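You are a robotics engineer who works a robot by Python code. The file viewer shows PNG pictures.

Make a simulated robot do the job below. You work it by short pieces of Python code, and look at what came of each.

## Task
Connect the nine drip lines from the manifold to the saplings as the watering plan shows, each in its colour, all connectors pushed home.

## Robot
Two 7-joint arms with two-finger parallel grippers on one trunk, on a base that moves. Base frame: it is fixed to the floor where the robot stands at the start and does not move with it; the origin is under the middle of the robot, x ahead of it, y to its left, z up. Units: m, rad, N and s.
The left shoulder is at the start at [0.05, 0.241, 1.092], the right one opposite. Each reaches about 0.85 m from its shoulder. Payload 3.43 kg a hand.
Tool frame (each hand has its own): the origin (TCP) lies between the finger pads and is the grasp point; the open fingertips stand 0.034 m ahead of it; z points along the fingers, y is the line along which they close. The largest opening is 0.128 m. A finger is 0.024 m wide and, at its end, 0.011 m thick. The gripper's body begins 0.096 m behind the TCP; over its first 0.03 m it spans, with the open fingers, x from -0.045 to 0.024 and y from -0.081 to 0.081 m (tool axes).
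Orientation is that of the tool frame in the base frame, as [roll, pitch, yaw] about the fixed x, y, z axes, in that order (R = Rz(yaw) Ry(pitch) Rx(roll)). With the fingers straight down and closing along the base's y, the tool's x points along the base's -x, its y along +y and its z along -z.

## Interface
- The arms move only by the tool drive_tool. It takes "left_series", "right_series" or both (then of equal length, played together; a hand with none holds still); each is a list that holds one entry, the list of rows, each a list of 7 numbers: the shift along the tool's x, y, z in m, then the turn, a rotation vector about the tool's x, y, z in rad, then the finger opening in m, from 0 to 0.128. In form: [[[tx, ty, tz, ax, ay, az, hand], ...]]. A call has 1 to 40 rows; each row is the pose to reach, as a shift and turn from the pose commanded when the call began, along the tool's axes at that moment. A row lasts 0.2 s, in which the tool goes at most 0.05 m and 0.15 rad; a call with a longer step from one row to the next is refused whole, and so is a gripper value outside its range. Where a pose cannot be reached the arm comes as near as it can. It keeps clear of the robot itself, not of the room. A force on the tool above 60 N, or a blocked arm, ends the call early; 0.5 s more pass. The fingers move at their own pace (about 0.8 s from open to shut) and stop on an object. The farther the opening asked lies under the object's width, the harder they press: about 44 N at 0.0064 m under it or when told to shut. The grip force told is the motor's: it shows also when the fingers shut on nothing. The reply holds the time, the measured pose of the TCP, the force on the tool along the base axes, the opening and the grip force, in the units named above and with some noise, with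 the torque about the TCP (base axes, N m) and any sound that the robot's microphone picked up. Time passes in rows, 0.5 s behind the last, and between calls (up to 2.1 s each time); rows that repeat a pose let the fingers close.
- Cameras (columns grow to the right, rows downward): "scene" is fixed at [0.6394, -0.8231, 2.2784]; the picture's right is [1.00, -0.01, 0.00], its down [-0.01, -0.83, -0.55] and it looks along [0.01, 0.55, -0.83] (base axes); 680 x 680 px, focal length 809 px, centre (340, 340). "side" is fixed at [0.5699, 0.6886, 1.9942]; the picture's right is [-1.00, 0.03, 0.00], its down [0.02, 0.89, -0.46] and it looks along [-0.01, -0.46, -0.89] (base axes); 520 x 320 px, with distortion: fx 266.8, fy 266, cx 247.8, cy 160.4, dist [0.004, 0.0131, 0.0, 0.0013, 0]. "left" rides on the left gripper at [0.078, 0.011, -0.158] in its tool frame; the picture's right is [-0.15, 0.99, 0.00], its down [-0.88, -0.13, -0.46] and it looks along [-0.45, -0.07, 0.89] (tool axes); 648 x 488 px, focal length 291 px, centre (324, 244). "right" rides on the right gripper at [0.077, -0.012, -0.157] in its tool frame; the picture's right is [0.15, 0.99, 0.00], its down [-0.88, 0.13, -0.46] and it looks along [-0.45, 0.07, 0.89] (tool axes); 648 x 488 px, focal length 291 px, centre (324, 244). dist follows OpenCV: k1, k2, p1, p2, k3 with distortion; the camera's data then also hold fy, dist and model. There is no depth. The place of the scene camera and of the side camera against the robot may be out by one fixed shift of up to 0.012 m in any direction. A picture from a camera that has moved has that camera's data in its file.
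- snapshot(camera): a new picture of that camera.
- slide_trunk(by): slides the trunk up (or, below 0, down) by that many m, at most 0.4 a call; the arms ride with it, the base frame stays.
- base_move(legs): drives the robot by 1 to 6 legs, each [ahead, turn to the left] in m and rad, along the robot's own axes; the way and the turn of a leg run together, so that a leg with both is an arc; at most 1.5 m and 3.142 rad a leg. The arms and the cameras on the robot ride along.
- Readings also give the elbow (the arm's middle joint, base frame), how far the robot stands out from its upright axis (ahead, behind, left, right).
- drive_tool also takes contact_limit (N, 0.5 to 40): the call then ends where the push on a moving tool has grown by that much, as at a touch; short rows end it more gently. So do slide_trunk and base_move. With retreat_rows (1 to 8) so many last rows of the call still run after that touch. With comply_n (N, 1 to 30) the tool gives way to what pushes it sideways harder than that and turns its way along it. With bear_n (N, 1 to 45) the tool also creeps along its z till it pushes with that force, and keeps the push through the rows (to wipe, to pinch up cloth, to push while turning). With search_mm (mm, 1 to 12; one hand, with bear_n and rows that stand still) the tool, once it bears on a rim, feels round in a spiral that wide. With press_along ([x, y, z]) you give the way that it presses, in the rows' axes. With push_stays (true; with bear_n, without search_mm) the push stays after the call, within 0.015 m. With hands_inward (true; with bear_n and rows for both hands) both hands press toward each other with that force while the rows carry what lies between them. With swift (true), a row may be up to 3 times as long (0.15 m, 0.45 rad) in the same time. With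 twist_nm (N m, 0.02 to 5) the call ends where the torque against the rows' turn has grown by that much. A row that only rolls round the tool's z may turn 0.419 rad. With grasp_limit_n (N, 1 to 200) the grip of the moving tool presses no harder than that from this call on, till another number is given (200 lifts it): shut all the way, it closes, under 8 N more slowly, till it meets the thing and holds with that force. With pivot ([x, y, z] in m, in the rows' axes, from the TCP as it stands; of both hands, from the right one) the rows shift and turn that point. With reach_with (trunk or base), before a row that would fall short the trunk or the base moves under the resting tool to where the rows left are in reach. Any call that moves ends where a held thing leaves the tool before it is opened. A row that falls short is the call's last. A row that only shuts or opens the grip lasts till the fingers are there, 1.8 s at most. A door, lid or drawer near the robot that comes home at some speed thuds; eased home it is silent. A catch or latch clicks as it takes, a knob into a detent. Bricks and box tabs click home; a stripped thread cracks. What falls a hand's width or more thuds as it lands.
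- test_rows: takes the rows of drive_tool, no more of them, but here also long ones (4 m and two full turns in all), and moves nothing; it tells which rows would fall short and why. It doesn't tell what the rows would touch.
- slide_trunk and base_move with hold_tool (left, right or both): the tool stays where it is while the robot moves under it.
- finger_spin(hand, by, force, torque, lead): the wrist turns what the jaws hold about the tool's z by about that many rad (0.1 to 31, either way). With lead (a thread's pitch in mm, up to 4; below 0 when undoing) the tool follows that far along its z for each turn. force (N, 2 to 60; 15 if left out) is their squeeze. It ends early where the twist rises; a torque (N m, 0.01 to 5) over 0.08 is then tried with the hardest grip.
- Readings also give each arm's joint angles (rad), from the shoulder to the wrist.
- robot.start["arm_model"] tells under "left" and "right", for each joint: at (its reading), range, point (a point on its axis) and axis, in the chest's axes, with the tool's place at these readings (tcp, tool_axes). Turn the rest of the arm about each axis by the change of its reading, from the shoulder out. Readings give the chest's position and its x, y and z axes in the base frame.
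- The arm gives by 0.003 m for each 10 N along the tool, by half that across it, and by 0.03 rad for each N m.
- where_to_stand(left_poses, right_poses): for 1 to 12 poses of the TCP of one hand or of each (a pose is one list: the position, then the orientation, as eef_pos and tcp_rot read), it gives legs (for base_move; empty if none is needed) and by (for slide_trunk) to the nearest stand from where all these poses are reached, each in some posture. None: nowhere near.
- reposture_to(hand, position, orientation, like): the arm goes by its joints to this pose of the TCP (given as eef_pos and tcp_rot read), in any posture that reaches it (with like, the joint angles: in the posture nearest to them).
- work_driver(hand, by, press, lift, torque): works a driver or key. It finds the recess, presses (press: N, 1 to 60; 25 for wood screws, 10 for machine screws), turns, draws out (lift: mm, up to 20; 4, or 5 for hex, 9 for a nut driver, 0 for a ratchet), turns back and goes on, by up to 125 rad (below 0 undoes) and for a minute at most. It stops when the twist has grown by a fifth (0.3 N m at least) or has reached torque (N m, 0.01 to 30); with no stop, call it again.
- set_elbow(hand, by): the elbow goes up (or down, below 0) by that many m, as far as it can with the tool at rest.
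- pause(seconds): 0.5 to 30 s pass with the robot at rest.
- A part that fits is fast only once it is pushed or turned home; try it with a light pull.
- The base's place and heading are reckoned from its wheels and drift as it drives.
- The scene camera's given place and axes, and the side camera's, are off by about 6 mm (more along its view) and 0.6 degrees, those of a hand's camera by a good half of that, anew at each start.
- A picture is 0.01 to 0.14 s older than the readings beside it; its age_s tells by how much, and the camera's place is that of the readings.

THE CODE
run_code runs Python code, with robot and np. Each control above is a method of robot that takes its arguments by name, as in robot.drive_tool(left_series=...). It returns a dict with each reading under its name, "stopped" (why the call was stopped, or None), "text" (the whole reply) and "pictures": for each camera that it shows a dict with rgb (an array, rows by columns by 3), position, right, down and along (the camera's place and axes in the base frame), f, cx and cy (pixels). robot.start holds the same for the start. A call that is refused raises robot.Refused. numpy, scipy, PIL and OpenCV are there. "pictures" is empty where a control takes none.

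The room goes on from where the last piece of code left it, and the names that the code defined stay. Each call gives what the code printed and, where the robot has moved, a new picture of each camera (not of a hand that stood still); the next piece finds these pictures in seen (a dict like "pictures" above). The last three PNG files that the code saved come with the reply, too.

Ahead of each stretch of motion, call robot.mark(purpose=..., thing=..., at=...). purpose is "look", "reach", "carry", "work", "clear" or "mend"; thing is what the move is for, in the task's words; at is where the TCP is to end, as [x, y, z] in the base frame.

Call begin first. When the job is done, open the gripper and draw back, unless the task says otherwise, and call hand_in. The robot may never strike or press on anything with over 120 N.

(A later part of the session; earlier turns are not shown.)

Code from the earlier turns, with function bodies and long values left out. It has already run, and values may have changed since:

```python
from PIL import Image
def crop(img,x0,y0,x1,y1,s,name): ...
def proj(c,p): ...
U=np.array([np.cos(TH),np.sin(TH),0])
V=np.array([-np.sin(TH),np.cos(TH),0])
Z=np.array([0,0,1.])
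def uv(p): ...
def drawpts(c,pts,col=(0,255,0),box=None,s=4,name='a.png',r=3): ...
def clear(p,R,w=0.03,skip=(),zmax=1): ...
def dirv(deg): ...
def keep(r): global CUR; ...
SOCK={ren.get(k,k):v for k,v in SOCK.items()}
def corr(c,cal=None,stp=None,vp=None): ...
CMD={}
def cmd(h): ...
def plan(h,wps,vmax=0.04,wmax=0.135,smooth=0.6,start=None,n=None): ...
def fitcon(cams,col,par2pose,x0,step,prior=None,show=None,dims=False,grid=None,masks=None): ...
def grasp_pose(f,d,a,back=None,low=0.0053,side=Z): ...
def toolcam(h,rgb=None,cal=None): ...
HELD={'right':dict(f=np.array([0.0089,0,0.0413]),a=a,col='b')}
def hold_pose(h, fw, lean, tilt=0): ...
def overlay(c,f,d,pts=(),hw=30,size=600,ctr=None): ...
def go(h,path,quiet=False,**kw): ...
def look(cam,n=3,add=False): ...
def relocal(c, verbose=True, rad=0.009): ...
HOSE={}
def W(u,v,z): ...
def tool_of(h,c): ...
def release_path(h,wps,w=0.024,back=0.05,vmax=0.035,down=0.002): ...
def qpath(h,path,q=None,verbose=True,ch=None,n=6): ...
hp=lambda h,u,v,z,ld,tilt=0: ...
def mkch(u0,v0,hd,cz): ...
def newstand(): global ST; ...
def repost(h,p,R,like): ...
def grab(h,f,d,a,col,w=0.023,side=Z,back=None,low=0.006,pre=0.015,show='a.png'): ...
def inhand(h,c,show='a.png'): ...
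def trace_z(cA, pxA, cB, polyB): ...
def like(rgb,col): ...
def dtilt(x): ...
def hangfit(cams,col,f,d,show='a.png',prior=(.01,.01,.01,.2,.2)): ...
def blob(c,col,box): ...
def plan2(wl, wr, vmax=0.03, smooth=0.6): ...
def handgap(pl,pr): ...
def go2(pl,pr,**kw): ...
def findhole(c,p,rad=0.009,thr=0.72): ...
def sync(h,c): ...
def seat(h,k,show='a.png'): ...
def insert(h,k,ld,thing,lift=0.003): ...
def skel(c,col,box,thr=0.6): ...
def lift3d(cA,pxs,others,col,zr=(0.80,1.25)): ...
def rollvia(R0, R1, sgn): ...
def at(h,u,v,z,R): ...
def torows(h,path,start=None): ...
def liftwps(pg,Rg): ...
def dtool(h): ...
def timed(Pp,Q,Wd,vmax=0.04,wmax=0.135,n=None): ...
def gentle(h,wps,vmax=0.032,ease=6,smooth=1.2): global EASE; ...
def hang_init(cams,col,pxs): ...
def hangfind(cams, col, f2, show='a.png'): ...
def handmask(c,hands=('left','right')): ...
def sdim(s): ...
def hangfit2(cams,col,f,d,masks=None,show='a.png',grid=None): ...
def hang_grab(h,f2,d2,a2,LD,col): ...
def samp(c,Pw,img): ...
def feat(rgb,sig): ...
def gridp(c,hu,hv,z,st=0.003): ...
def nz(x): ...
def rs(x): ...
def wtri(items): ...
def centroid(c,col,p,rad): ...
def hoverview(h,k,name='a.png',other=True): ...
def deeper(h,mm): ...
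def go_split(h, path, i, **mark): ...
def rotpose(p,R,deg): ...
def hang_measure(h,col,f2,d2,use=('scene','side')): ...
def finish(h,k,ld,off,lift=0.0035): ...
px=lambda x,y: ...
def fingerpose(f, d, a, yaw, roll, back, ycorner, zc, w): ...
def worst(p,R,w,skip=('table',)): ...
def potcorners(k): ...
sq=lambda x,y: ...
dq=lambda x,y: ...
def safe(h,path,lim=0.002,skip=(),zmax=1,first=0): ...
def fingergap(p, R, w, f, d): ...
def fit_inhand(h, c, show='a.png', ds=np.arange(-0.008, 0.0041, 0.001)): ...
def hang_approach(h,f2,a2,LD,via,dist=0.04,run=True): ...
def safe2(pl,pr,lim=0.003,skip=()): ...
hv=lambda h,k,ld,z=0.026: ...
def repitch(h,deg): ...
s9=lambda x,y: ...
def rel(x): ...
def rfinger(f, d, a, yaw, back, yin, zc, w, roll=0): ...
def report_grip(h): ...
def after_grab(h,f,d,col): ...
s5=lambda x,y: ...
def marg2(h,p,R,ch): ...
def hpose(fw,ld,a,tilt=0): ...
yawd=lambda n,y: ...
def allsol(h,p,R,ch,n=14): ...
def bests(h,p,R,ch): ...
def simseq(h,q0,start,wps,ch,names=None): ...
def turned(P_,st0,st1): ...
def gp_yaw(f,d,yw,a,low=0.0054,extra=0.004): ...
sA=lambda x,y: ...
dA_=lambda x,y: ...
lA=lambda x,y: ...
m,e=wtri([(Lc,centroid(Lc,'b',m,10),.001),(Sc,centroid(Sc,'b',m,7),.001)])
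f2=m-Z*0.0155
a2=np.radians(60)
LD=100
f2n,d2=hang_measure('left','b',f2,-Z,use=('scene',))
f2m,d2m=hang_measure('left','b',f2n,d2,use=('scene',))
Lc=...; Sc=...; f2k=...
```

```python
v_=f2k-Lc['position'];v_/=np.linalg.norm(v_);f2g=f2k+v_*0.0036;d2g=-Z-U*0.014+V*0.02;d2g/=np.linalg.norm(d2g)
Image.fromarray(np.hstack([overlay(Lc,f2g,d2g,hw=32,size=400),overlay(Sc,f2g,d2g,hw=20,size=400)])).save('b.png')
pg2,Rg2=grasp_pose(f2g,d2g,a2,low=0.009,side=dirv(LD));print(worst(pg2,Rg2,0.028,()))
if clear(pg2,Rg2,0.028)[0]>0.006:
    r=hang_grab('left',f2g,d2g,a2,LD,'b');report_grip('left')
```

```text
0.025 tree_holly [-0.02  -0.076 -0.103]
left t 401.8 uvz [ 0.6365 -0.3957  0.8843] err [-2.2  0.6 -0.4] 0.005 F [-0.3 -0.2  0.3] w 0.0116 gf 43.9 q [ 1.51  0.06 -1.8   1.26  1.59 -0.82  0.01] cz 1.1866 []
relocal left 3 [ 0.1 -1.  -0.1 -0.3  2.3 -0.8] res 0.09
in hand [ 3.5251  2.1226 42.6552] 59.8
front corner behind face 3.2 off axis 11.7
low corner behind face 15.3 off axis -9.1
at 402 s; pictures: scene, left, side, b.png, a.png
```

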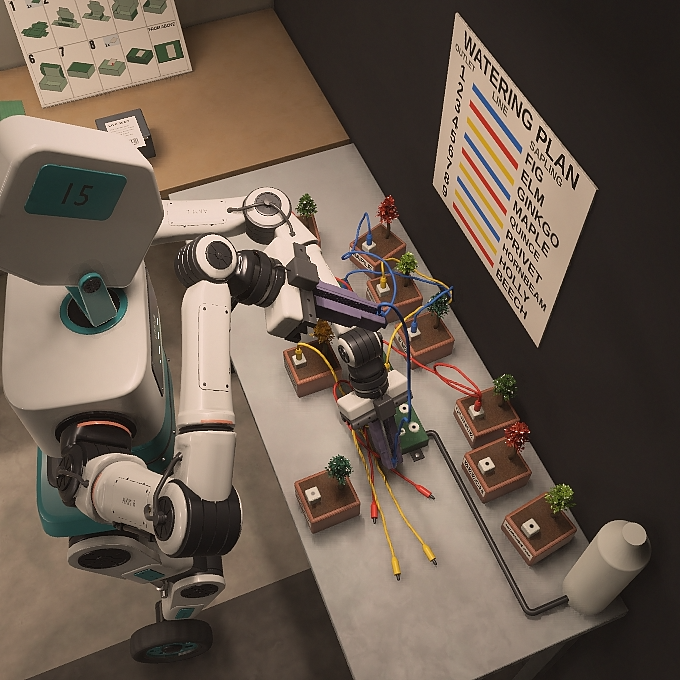

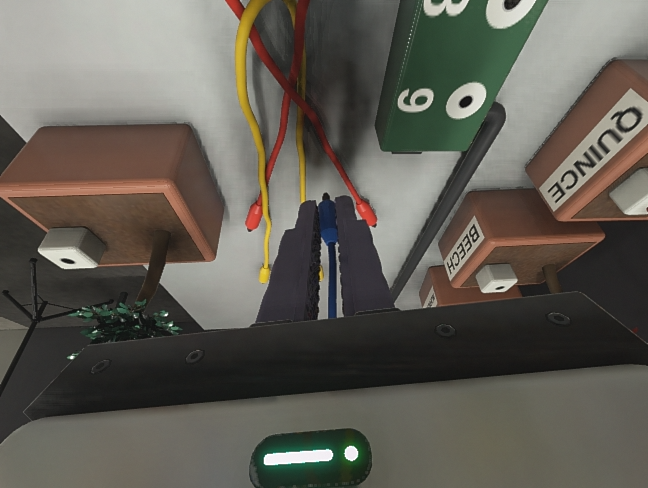

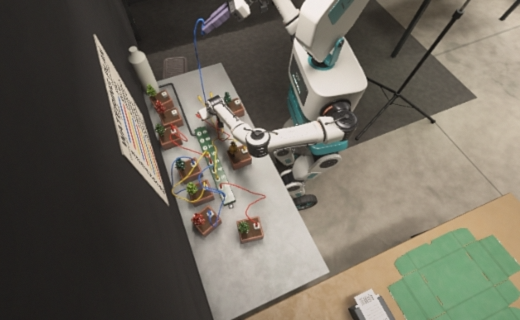

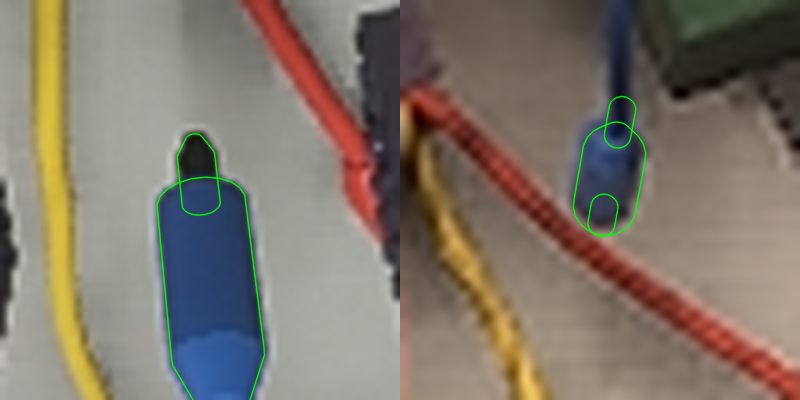

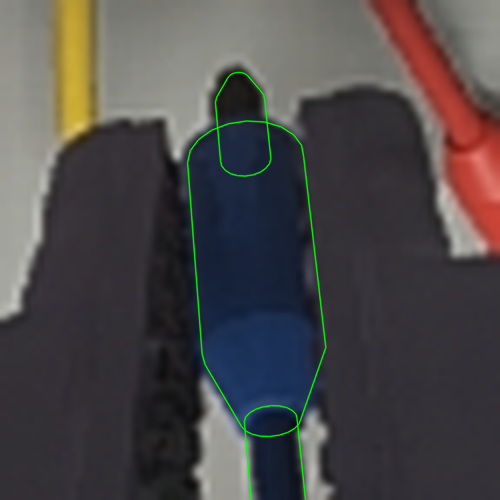

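```python
for ld in(165,172,180,188):
    p,R=hold_pose('left',SOCK['m7'],ld);print(ld,worst(p,R,0.012,('manifold',)),worst(p,R,0.022,('manifold',)),worst(p+Z*0.04,R,0.022,('manifold',)))
LD=178
wl=[hp('left',0.66,-0.39,0.93,112),hp('left',0.70,-0.30,0.98,160),hp('left',0.712,-0.258,0.92,LD),hv('left','m7',LD)]
wr=[hp('right',0.63,-0.47,1.33,164,-10),hp('right',0.72,-0.57,1.24,160,-4),hp('right',0.78,-0.57,1.13,157,0),hp('right',0.80,-0.56,1.09,157,0)]
pl,pr=plan2(wl,wr,vmax=0.026)
print(safe2(pl,pr))
```

```text
165 -0.009 tree_ginkgo [ 0.02   0.076 -0.15 ] -0.009 tree_ginkgo [ 0.02   0.076 -0.15 ] 0.011 tree_ginkgo [ 0.02   0.076 -0.125]
172 -0.008 tree_ginkgo [ 0.02   0.076 -0.15 ] -0.008 tree_ginkgo [ 0.02   0.076 -0.15 ] 0.008 tree_ginkgo [ 0.02   0.076 -0.103]
180 0.005 tree_ginkgo [ 0.02   0.076 -0.15 ] 0.005 tree_ginkgo [ 0.02   0.076 -0.15 ] 0.010 tree_ginkgo [ 0.02   0.076 -0.103]
188 0.016 ginkgo_slack [0.009 0.015 0.016] 0.014 ginkgo_slack [0.009 0.02  0.016] 0.016 plug_m6 [-0.009  0.019  0.031]
left 18 rows; least 0.005 tree_ginkgo at 17; last 0.005 tree_ginkgo
[[ 0.    1.51  0.08 -1.76  1.29  1.54 -0.86  0.06  0.    0.07]
 [ 4.    1.62  0.19 -1.65  1.5   1.36 -1.04  0.56  0.    0.13]
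 [ 8.    1.69  0.22 -1.63  1.6   1.21 -1.3   1.15  0.    0.16]
 [12.    1.66  0.21 -1.68  1.6   1.13 -1.42  1.49  0.    0.14]
 [17.    1.49  0.21 -1.74  1.56  0.95 -1.38  1.63  0.    0.07]] maxerr 0.0 minclear 0.068
right 18 rows; least 0.115 wall at 17; last 0.115 wall
[[ 0.    2.46  0.66 -1.47  1.83 -1.6   1.69 -1.94  0.    0.11]
 [ 4.    2.39  0.75 -1.55  1.72 -1.66  1.61 -2.11  0.    0.16]
 [ 8.    2.24  0.78 -1.63  1.58 -1.74  1.49 -2.23  0.    0.2 ]
 [12.    2.08  0.72 -1.69  1.46 -1.82  1.37 -2.21  0.    0.22]
 [17.    1.92  0.62 -1.74  1.35 -1.9   1.24 -2.15  0.    0.22]] maxerr 0.0 minclear 0.108
hand gap 0.185 tcp dist [0.48 0.43 0.39 0.38 0.37 0.37 0.37 0.38 0.39]
connector distance [0.48 0.43 0.39 0.37 0.37 0.37 0.38 0.38 0.39]
True
at 402 s; pictures: none, as the robot has not moved
```

```python
LD=190
wl=[hp('left',0.66,-0.39,0.93,112),hp('left',0.70,-0.31,0.985,165),hp('left',0.712,-0.26,0.925,LD),hv('left','m7',LD)]
pl,pr=plan2(wl,wr,vmax=0.026)
if safe2(pl,pr,0.008):
    robot.mark(purpose='carry',thing='blue drip line to outlet 7',at=pl[-1][0].tolist())
    go2(pl,pr);c,Sc,co=hoverview('left','m7')
```

```text
left 19 rows; least 0.020 tree_ginkgo at 18; last 0.020 tree_ginkgo
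[[ 0.    1.51  0.08 -1.76  1.29  1.54 -0.86  0.06  0.    0.07]
 [ 4.    1.62  0.18 -1.65  1.49  1.36 -1.04  0.56  0.    0.13]
 [ 9.    1.7   0.16 -1.63  1.55  1.2  -1.36  1.27  0.    0.17]
 [13.    1.68  0.12 -1.69  1.51  1.15 -1.49  1.64  0.    0.15]
 [18.    1.51  0.11 -1.77  1.45  1.01 -1.46  1.81  0.    0.07]] maxerr 0.0 minclear 0.073
right 19 rows; least 0.115 wall at 18; last 0.115 wall
[[ 0.    2.46  0.66 -1.47  1.83 -1.6   1.69 -1.94  0.    0.11]
 [ 4.    2.39  0.75 -1.55  1.73 -1.66  1.62 -2.1   0.    0.16]
 [ 9.    2.23  0.78 -1.63  1.56 -1.75  1.48 -2.24  0.    0.2 ]
 [13.    2.07  0.71 -1.69  1.45 -1.82  1.36 -2.21  0.    0.22]
 [18.    1.92  0.62 -1.74  1.35 -1.9   1.24 -2.15  0.    0.22]] maxerr 0.0 minclear 0.108
hand gap 0.155 tcp dist [0.48 0.43 0.39 0.37 0.36 0.36 0.36 0.37 0.38 0.39]
connector distance [0.48 0.43 0.39 0.37 0.36 0.36 0.37 0.38 0.39 0.4 ]
left t 406.1 uvz [ 0.6971 -0.2552  0.8951] err [ 0.1  0.8 -0.1] F [-0.3  0.1  0.2] w 0.0116 q [ 1.72  0.04 -2.04  1.45  1.25 -1.26  1.9 ]
right t 406.1 uvz [ 0.7742 -0.5491  1.1331] err [-2.1  1.7  1.4] F [-0.3 -0.7  0. ] w 0.0109 q [ 1.93  0.63 -1.74  1.37 -1.9   1.24 -2.14]
[]
left 4 {'m7': (-0.1, 0.0), 'm8': (-0.4, -0.1), 'm9': (-0.6, -0.0), 'beech': (-1.2, 0.3)}
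relocal left 4 [ 0.4  0.2 -0.4  0.2  0.3  0.8] res 0.07
f-sock [ 0.5978  1.3698 26.5869] dir [-0.0016  0.0016 -1.    ]
relocal right 1 [-0.5 -0.2 -0.3 -0.2  1.5 -0.4] res 0.04
at 407 s; pictures: scene, right, left, side, a.png
```

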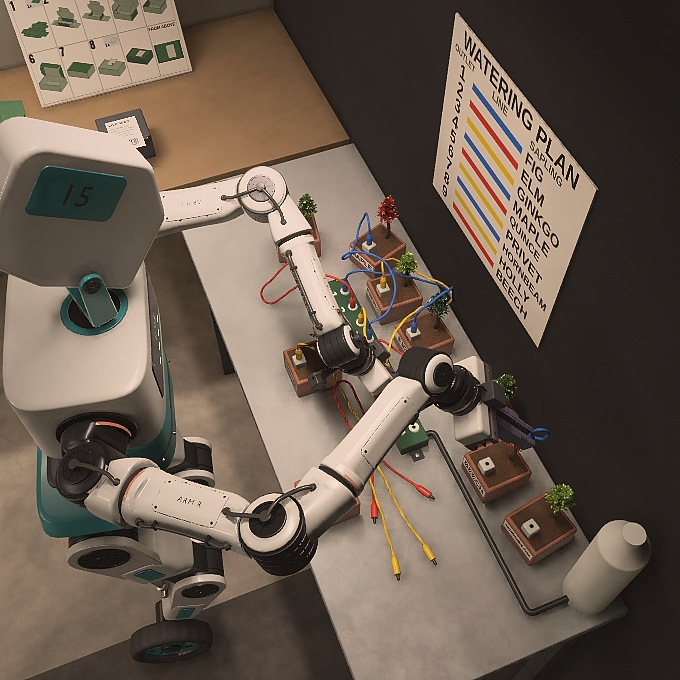

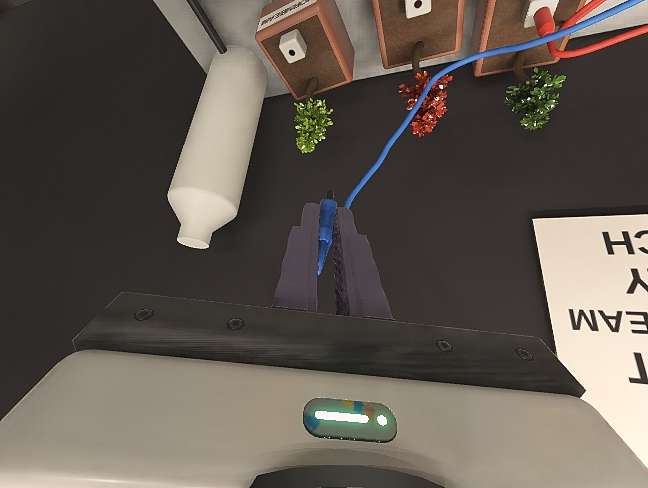

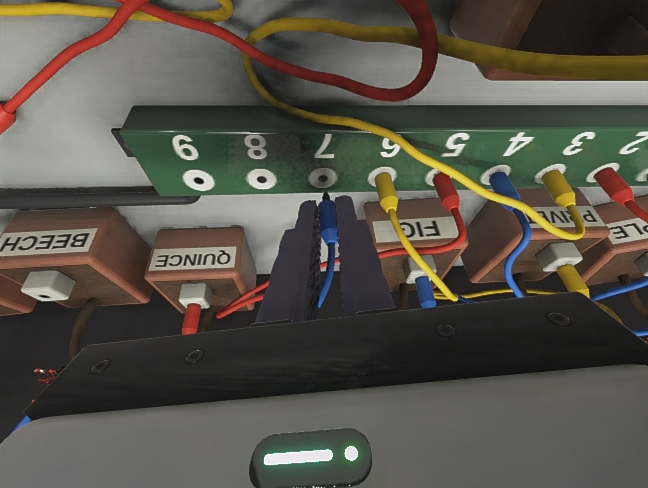

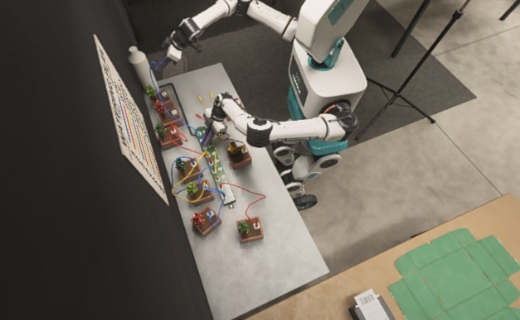

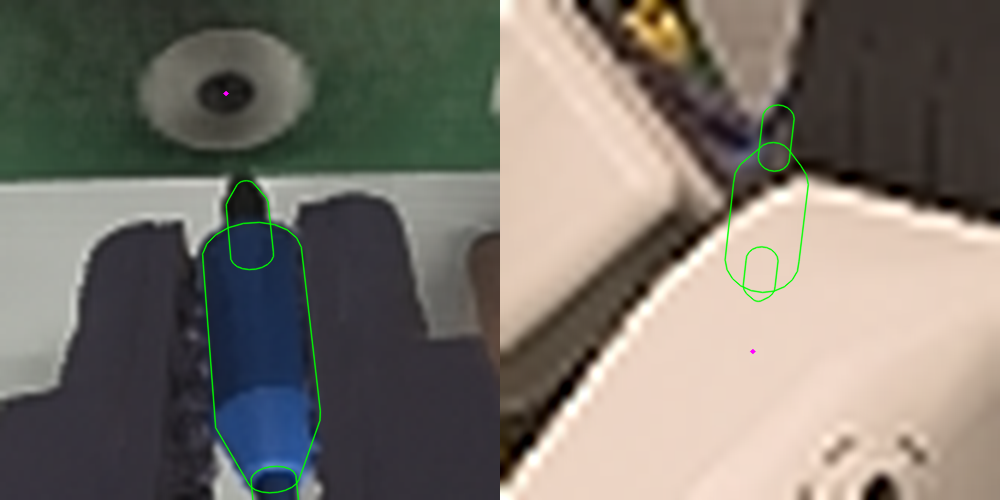

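```python
p,R=cmd('left');fw=p+R@HELD['left']['f'];dw=R@dtool('left')
Sc=corr(look('scene',10));Sd=corr(look('side',10))
fing=[p+R@np.array([x,sy*(0.0058+t),z_]) for x in(-.012,.012) for sy in(-1,1) for t in(0,0.011) for z_ in(0.034,)]
o=[]
for cc,hw,s in((Sc,16,20),(Sd,10,32)):
    u_,v_=proj(cc,fw-dw*0.03).astype(int);im=dict(cc,rgb=np.clip(cc['rgb'].astype(float)*1.5,0,255).astype(np.uint8))
    o.append(drawpts(im,[fw-dw*s_ for s_ in(0,0.024,0.032,0.045)]+fing,box=(u_-hw,v_-hw,u_+hw,v_+hw),s=s,name=None,r=3))
Image.fromarray(np.hstack(o)).save('a.png')
t=toolcam('left',c['rgb']);H=HELD['left'];v_=H['f']-t['position'];v_/=np.linalg.norm(v_)
x,f_,d_,e=fitcon([t],'b',lambda x:(H['f']+v_*x[0]+np.array([0,x[1],0])+dtool('left')*x[2],np.array([np.cos(H['a']+x[3]),0,np.sin(H['a']+x[3])])),np.zeros(4),[5e-4,2e-4,3e-4,.02],prior=[.004,.001,.003,.06],show='b.png');print(x*1000,e)
```

```text
[ -4.1073  -0.2141   0.1899 -36.5724] 0.033829070878247026
at 407 s; pictures: a.png, b.png
```

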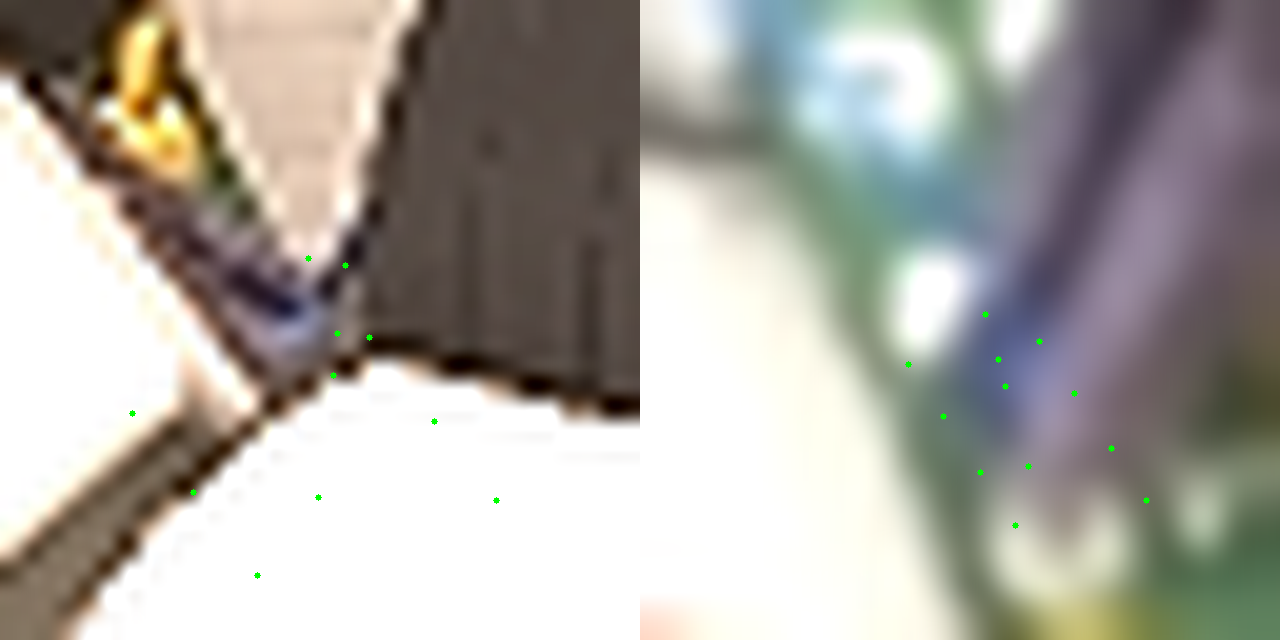

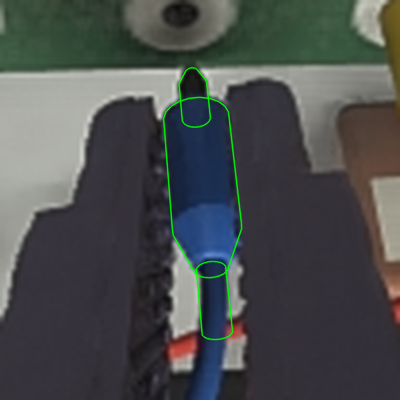

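```python
deeper('left',-3.0);HELD['left']['f']=HELD['left']['f']+dtool('left')*0.0003
insert('left','m7',190,'blue drip line connector into outlet 7')
```

```text
left t 408.9 uvz [ 0.6991 -0.2561  0.874 ] err [-0.1 -0.5  1.4] 0.008 F [-2.   0.6 -2.6] w 0.0116 gf 43.7 q [ 1.68  0.02 -2.06  1.41  1.22 -1.24  1.91] cz 1.1842 ["stopped in row 7 (left hand): the force on the tool changed by as much as was asked; the commanded pose now lies on the row's line, as far along as th"]
NOT IN
f-sock [-0.4752 -0.0309  6.7428]
at 409 s; pictures: scene, left, side, a.png
```

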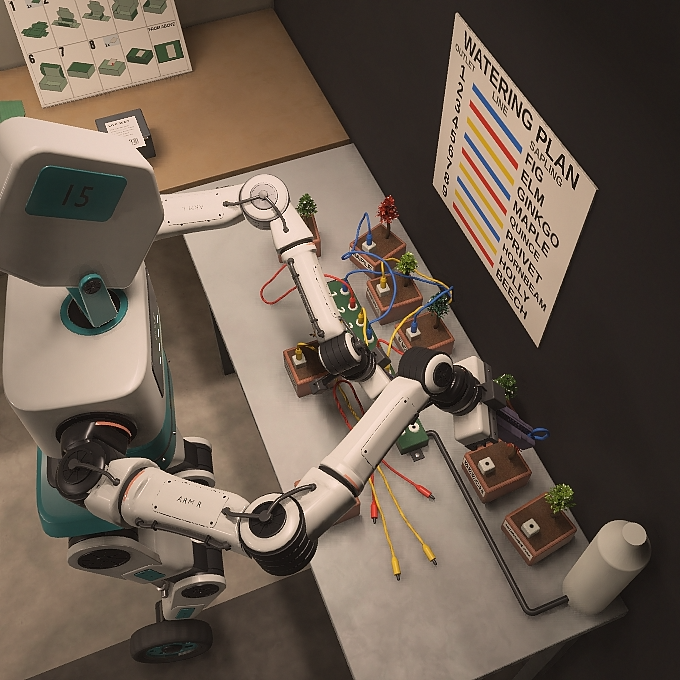

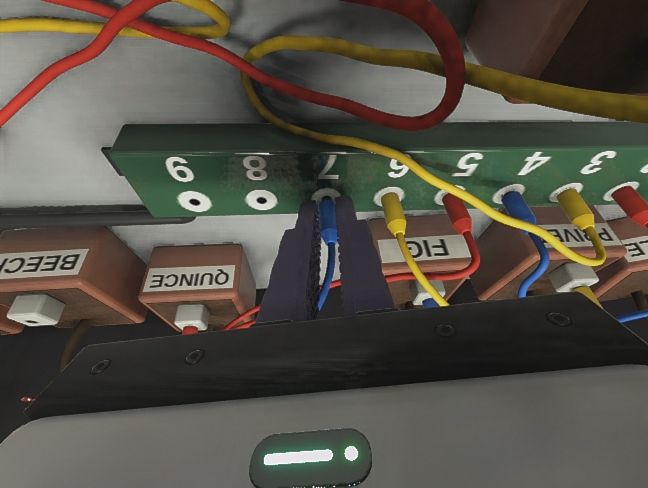

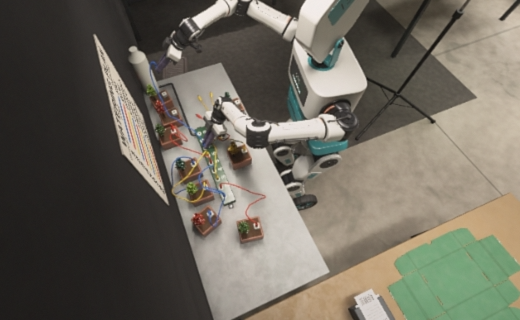

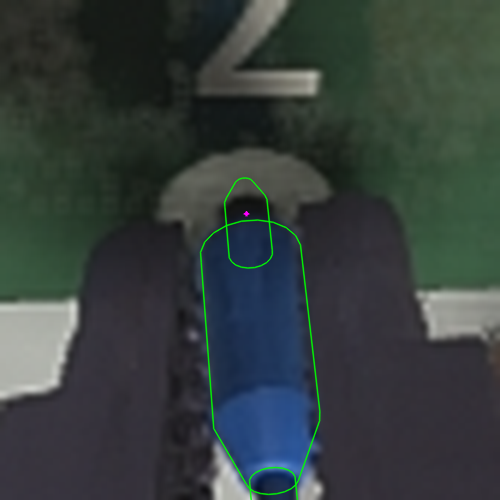

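```python
finish('left','m7',190,-U*0.0012+V*0.0003)
```

```text
left t 411.9 uvz [ 0.6988 -0.2553  0.8671] err [ 0.8  0.  -4. ] 0.013 F [ 2.1 -1.2 -4.8] w 0.0116 gf 44.2 q [ 1.66  0.03 -2.06  1.44  1.18 -1.23  1.93] cz 1.1836 ['heard: snap']
f-sock [-0.5307 -0.0404  0.4431]
seated
at 412 s; pictures: scene, left, side, a.png
```

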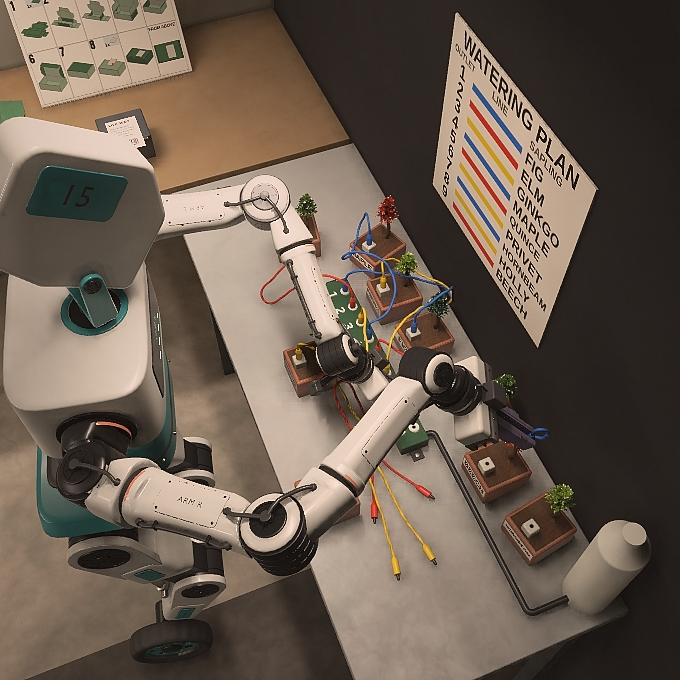

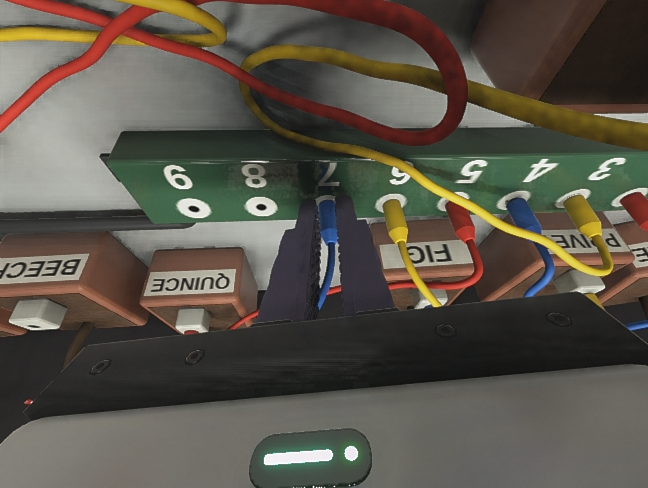

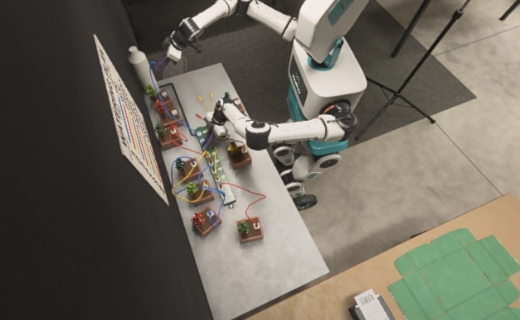

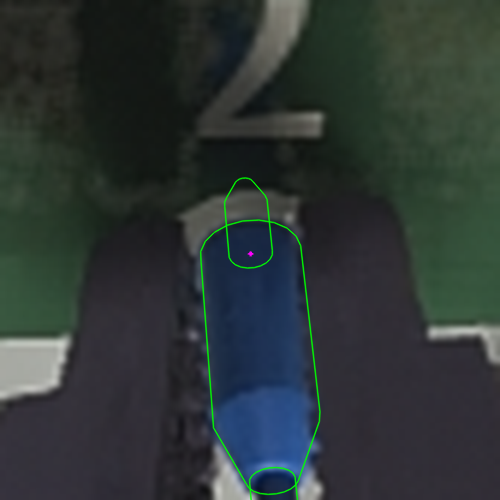

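```python
p,R=cmd('left')
wps=[(p-R[:,2]*0.08+Z*0.06,R,0.03),(*hp('left',0.65,-0.21,1.09,160)[:2],0.035),(*hp('left',0.62,-0.17,1.12,122)[:2],0.035)]
path=release_path('left',wps,w=0.022,back=0.04,down=0.0035)
qpath('left',path,n=4);handgap(path,[(*cmd('right'),0)]*len(path))
robot.mark(purpose='clear',thing='blue drip line at outlet 7',at=path[-1][0].tolist())
if safe('left',path,skip=('plug_m7','manifold','ginkgo_slack')): go('left',path)
Rr=relocal(look('right',6),verbose=False);Lc=relocal(look('left',4));Sc=corr(look('scene',5))
im=dict(Rr,rgb=np.clip(Rr['rgb'].astype(float)*2.0,0,255).astype(np.uint8));inhand('right',im,'a.png')
crop(Lc['rgb'],200,60,450,330,4,'b.png')
```

```text
[[ 0.    1.62  0.05 -2.    1.42  1.15 -1.28  1.9   0.    0.07]
 [ 5.    1.72  0.11 -1.76  1.6   1.21 -1.54  1.87  0.    0.15]
 [10.    1.99  0.48 -1.57  1.91  1.48 -1.48  1.29  0.    0.13]
 [16.    1.93  0.8  -1.39  1.97  1.77 -1.38  0.43  0.    0.15]] maxerr 0.0 minclear 0.066
hand gap 0.121 tcp dist [0.4  0.4  0.36 0.34 0.35 0.37 0.4  0.42 0.43]
17 rows; least clearance 0.016 plug_m6 at row 0
left t 415.8 uvz [ 0.6092 -0.1562  1.1559] err [-2.3  0.2 -1.1] 0.01 F [-0.1 -1.6  0.7] w 0.0343 gf 0.0 q [ 2.04  0.82 -1.53  2.    1.81 -1.29  0.42] cz 1.1854 []
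relocal left 5 [-0.5 -0.   0.4 -0.3  0.  -1.7] res 0.13
at 416 s; pictures: scene, left, side, a.png, b.png
```

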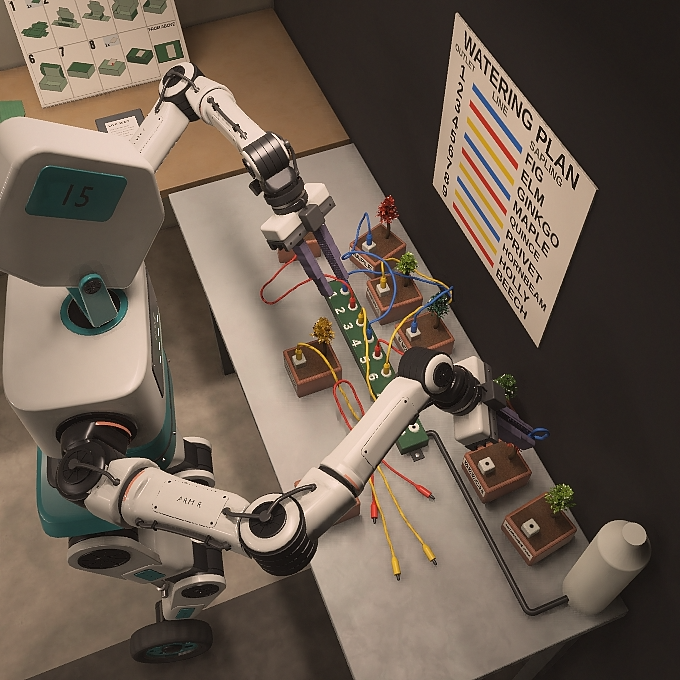

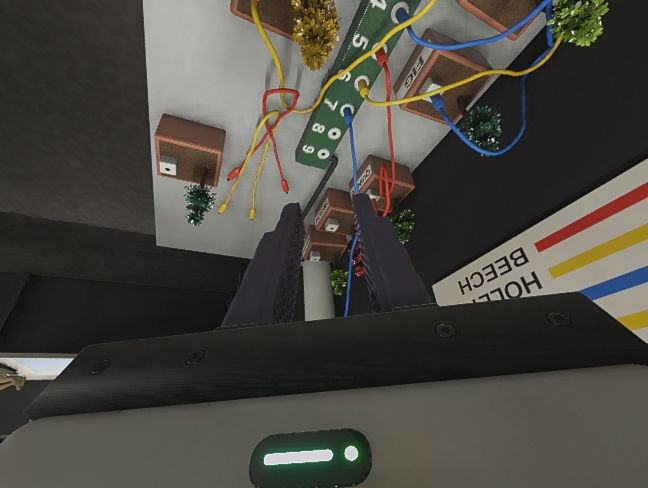

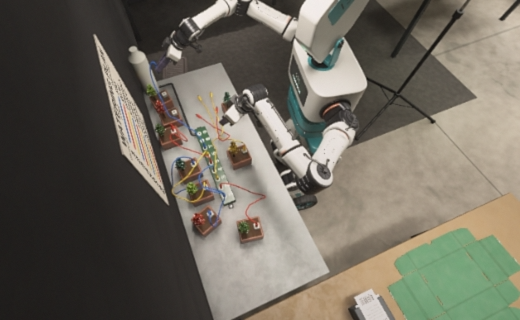

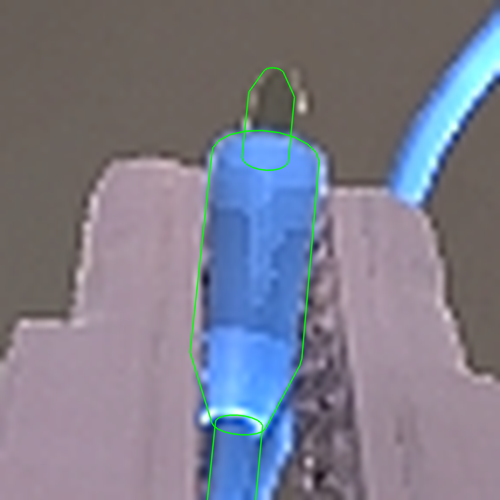

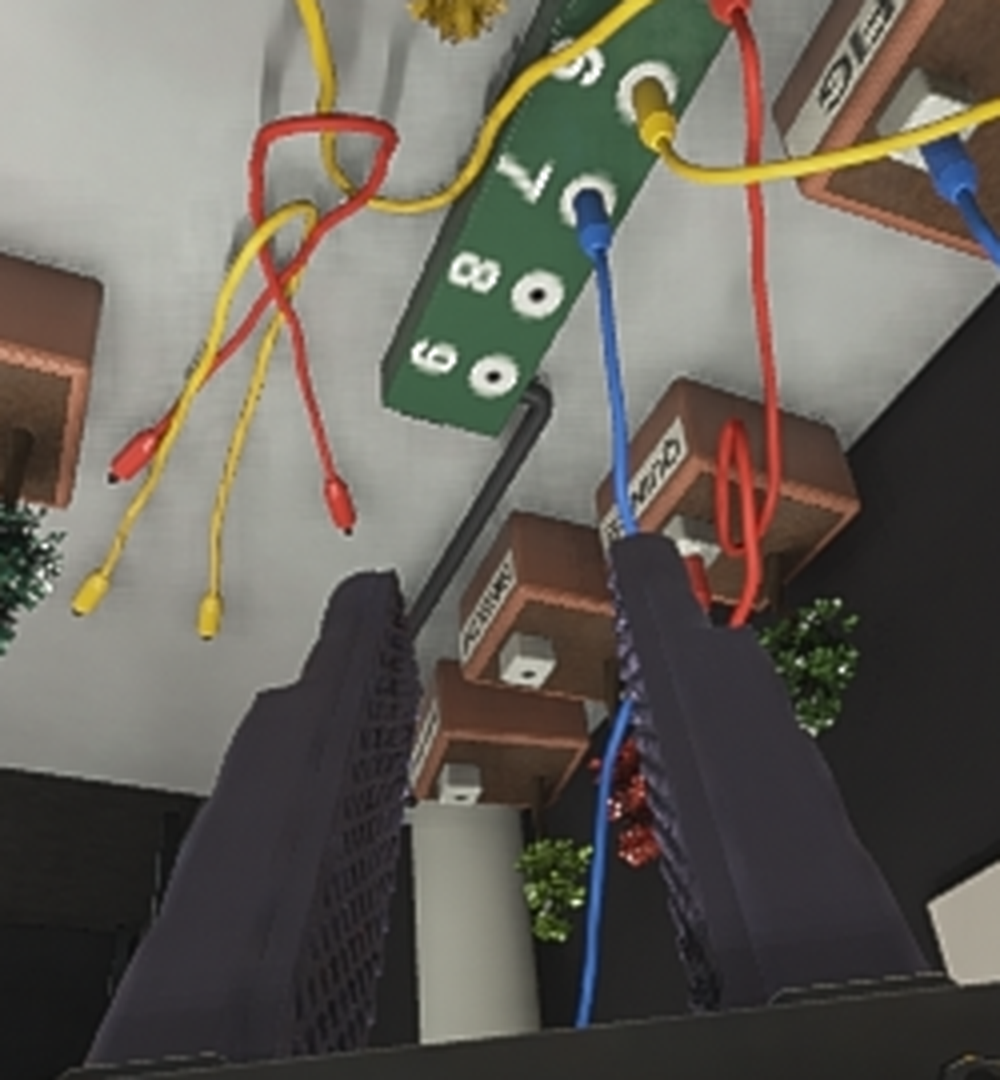

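```python
HELD['right']['f'][1]=0.0017
LD=160
path=plan('right',[hp('right',0.805,-0.615,1.03,158),hp('right',0.806,-0.626,0.96,LD),hv('right','hornbeam',LD)],vmax=0.024);qpath('right',path,n=4)
robot.mark(purpose='carry',thing='blue drip line to the hornbeam',at=path[-1][0].tolist())
if safe('right',path,0.006): go('right',path);c,Sc,co=hoverview('right','hornbeam')
```

```text
[[ 0.    1.91  0.64 -1.74  1.36 -1.9   1.22 -2.15  0.    0.23]
 [ 3.    1.8   0.72 -1.76  1.34 -1.96  1.09 -2.21  0.    0.24]
 [ 6.    1.68  0.75 -1.78  1.32 -2.03  0.95 -2.21  0.    0.2 ]
 [ 9.    1.58  0.72 -1.79  1.27 -2.09  0.86 -2.18  0.    0.17]] maxerr 0.0 minclear 0.168
10 rows; least clearance 0.024 tree_hornbeam at row 9
right t 418.2 uvz [ 0.7874 -0.6208  0.9515] err [-1.5 -1.4  3.1] 0.009 F [ 1.2 -0.  -0.2] w 0.0109 gf 43.5 q [ 1.6   0.72 -1.82  1.28 -2.08  0.85 -2.16] cz 1.1854 []
right 2 {'beech': (-0.6, 1.5), 'hornbeam': (-0.8, 1.3)}
relocal right 2 [-0.   0.4 -1.   0.1  1.1  0.4] res 0.08
f-sock [-2.2771 -1.4668 28.3837] dir [ 0.0015 -0.0064 -1.    ]
relocal left 5 [ 0.2 -0.8 -0.4 -0.2  0.7 -1.3] res 0.12
at 419 s; pictures: scene, right, side, a.png
```

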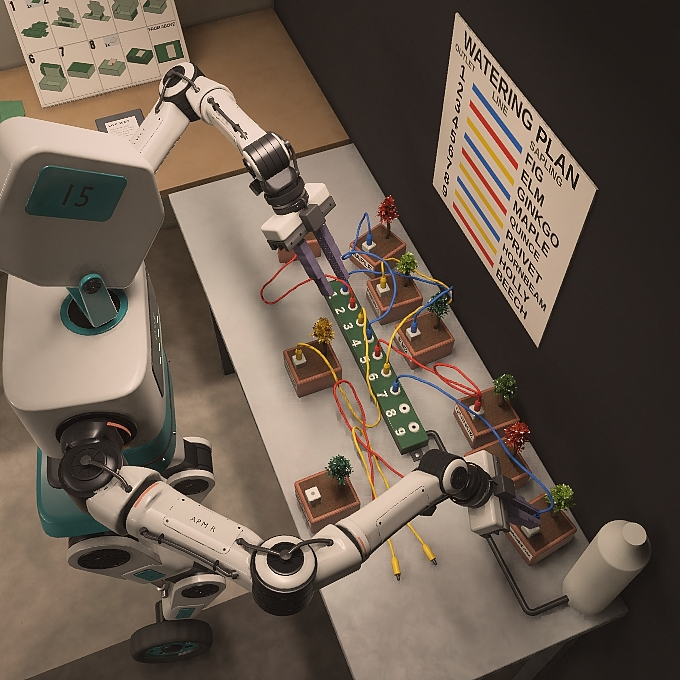

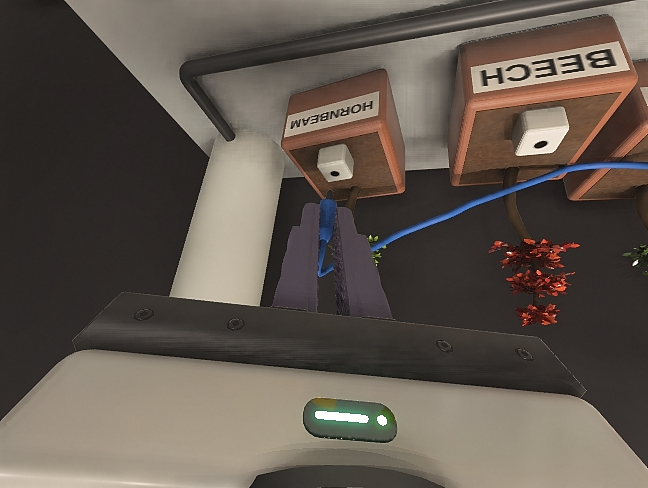

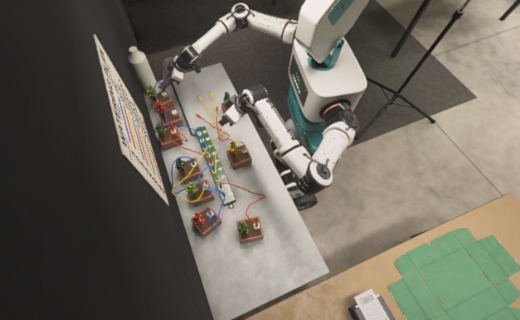

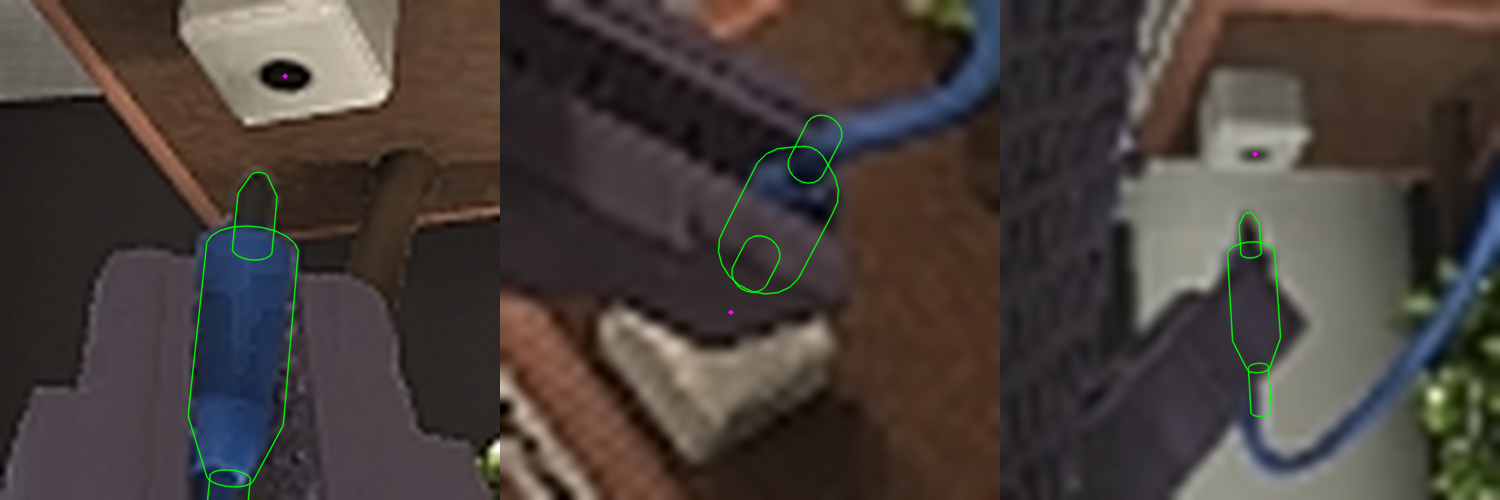

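```python
HELD['right']['f'][1]=0.0011;repitch('right',3.5)
insert('right','hornbeam',160,'blue drip line connector into the hornbeam')
```

```text
right t 421.0 uvz [ 0.7935 -0.619   0.9341] err [1.3 1.  5.3] 0.01 F [-1.5 -0.2  0.9] w 0.0109 gf 42.8 q [ 1.57  0.67 -1.81  1.17 -1.99  0.85 -2.26] cz 1.1854 ["stopped in row 7 (right hand): the force on the tool changed by as much as was asked; the commanded pose now lies on the row's line, as far along as t"]
NOT IN
f-sock [ 0.8665  2.0486 10.0149]
at 421 s; pictures: scene, right, side, a.png
```

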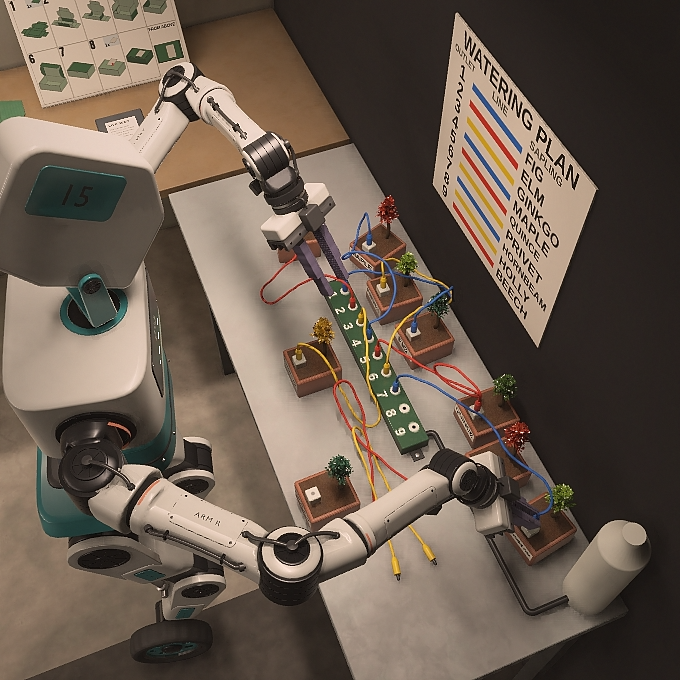

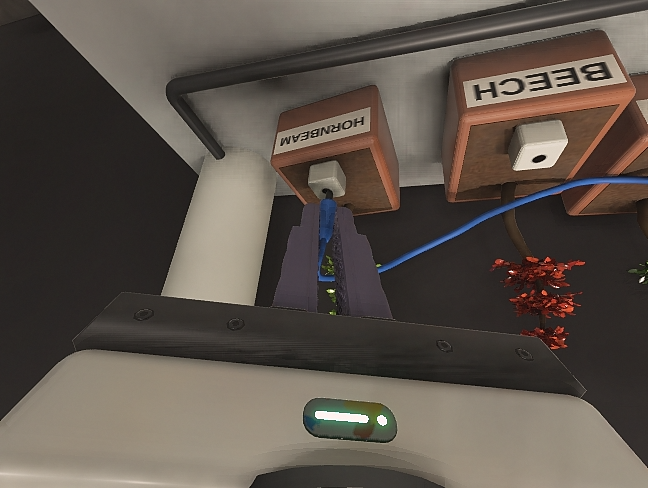

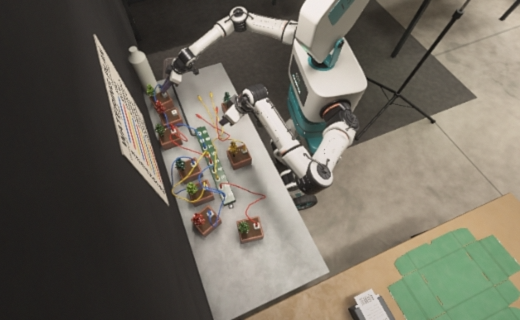

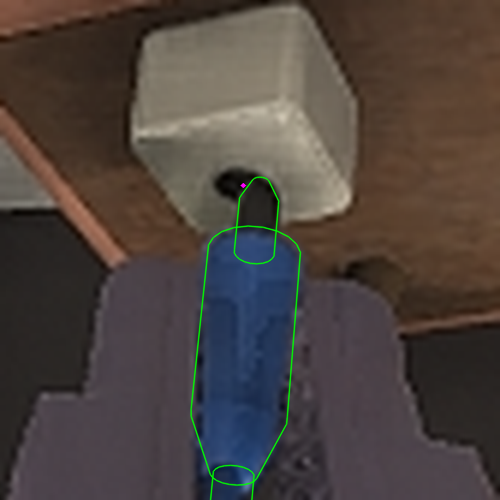

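```python
c=relocal(look('right',3));Lc=relocal(look('left',5));p,R=tool_of('right',c);H=HELD['right'];fw=p+R@H['f'];dw=R@dtool('right')
print(findhole(c,SOCK['hornbeam'],0.009),proj(c,SOCK['hornbeam']))
Image.fromarray(overlay(Lc,fw,dw,[SOCK['hornbeam']],hw=16,size=500)).save('b.png')
ft=toolcam('right',c['rgb']);u0,v0=proj(ft,H['f']+dtool('right')*0.011);print('tip px',u0,v0)
CMD['right']=(p,R);y_=R[:,1]
tgt=p-y_*0.0028+Z*0.0022
robot.mark(purpose='mend',thing='blue drip line connector at the hornbeam: centre the tip',at=tgt.tolist())
go('right',[(p+Z*0.0022-y_*0.0008,R,0),(tgt,R,0),(tgt,R,0)])
c=seat('right','hornbeam');Lc=relocal(look('left',5));p,R=tool_of('right',c);fw=p+R@H['f']
Image.fromarray(overlay(Lc,fw,dw,[SOCK['hornbeam']],hw=16,size=500)).save('c.png')
```

```text
relocal right 1 [-0.1 -0.1 -0.2 -0.3  0.3  0. ] res 0.01
relocal left 4 [-0.  -0.2 -0.  -0.2 -0.  -0.2] res 0.07
None [326.3794 190.6652]
tip px 329.3144759755061 190.15498091284093
right t 421.9 uvz [ 0.7922 -0.6208  0.9361] err [ 0.5 -0.1  0.3] 0.004 F [-0.6  0.3 -0.1] w 0.0109 gf 43.0 q [ 1.58  0.68 -1.81  1.17 -1.98  0.86 -2.27] cz 1.1854 []
f-sock [ 1.0152 -0.3765 11.8909]
relocal left 4 [ 0.  -0.2 -0.  -0.2 -0.1 -0.2] res 0.06
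at 422 s; pictures: scene, side, b.png, a.png, c.png
```

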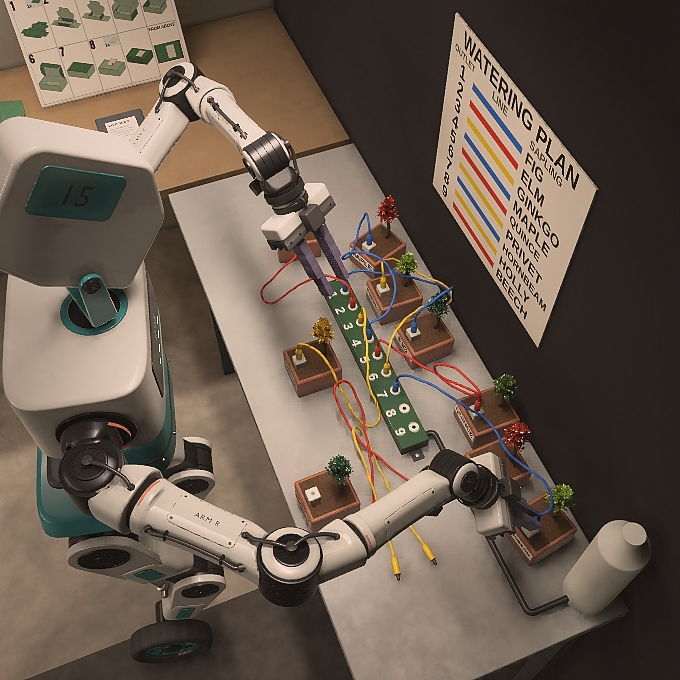

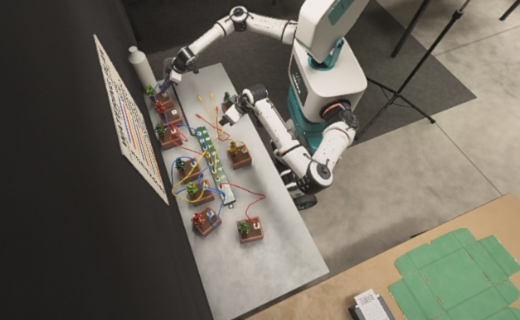

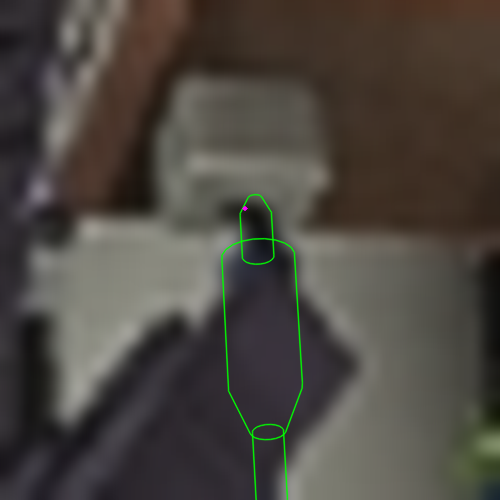

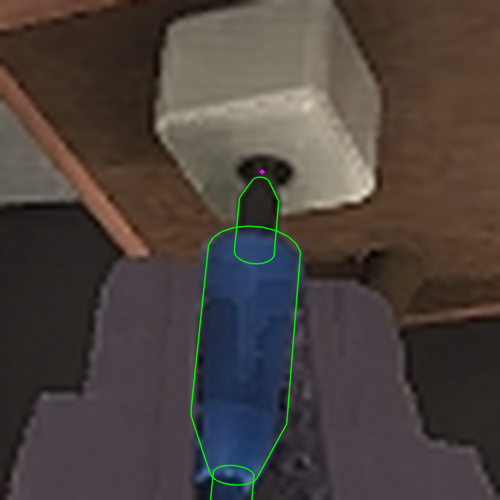

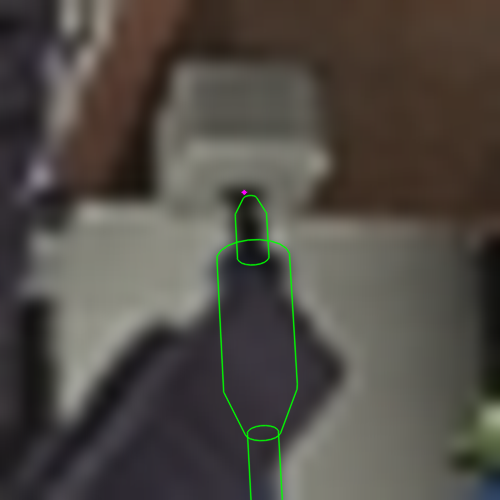

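```python
robot.mark(purpose='work',thing='blue drip line connector into the hornbeam',at=hold_pose('right',SOCK['hornbeam'],160)[0].tolist())
finish('right','hornbeam',160,-U*0.0002)
```

```text
right t 425.2 uvz [ 0.7919 -0.6192  0.924 ] err [-0.1  0.8 -3.3] 0.008 F [ 0.7  0.9 -3.7] w 0.0108 gf 42.1 q [ 1.56  0.66 -1.81  1.16 -1.99  0.85 -2.25] cz 1.1853 ['heard: snap']
f-sock [-1.1691  1.2633 -0.8823]
seated
at 425 s; pictures: scene, right, side, a.png
```

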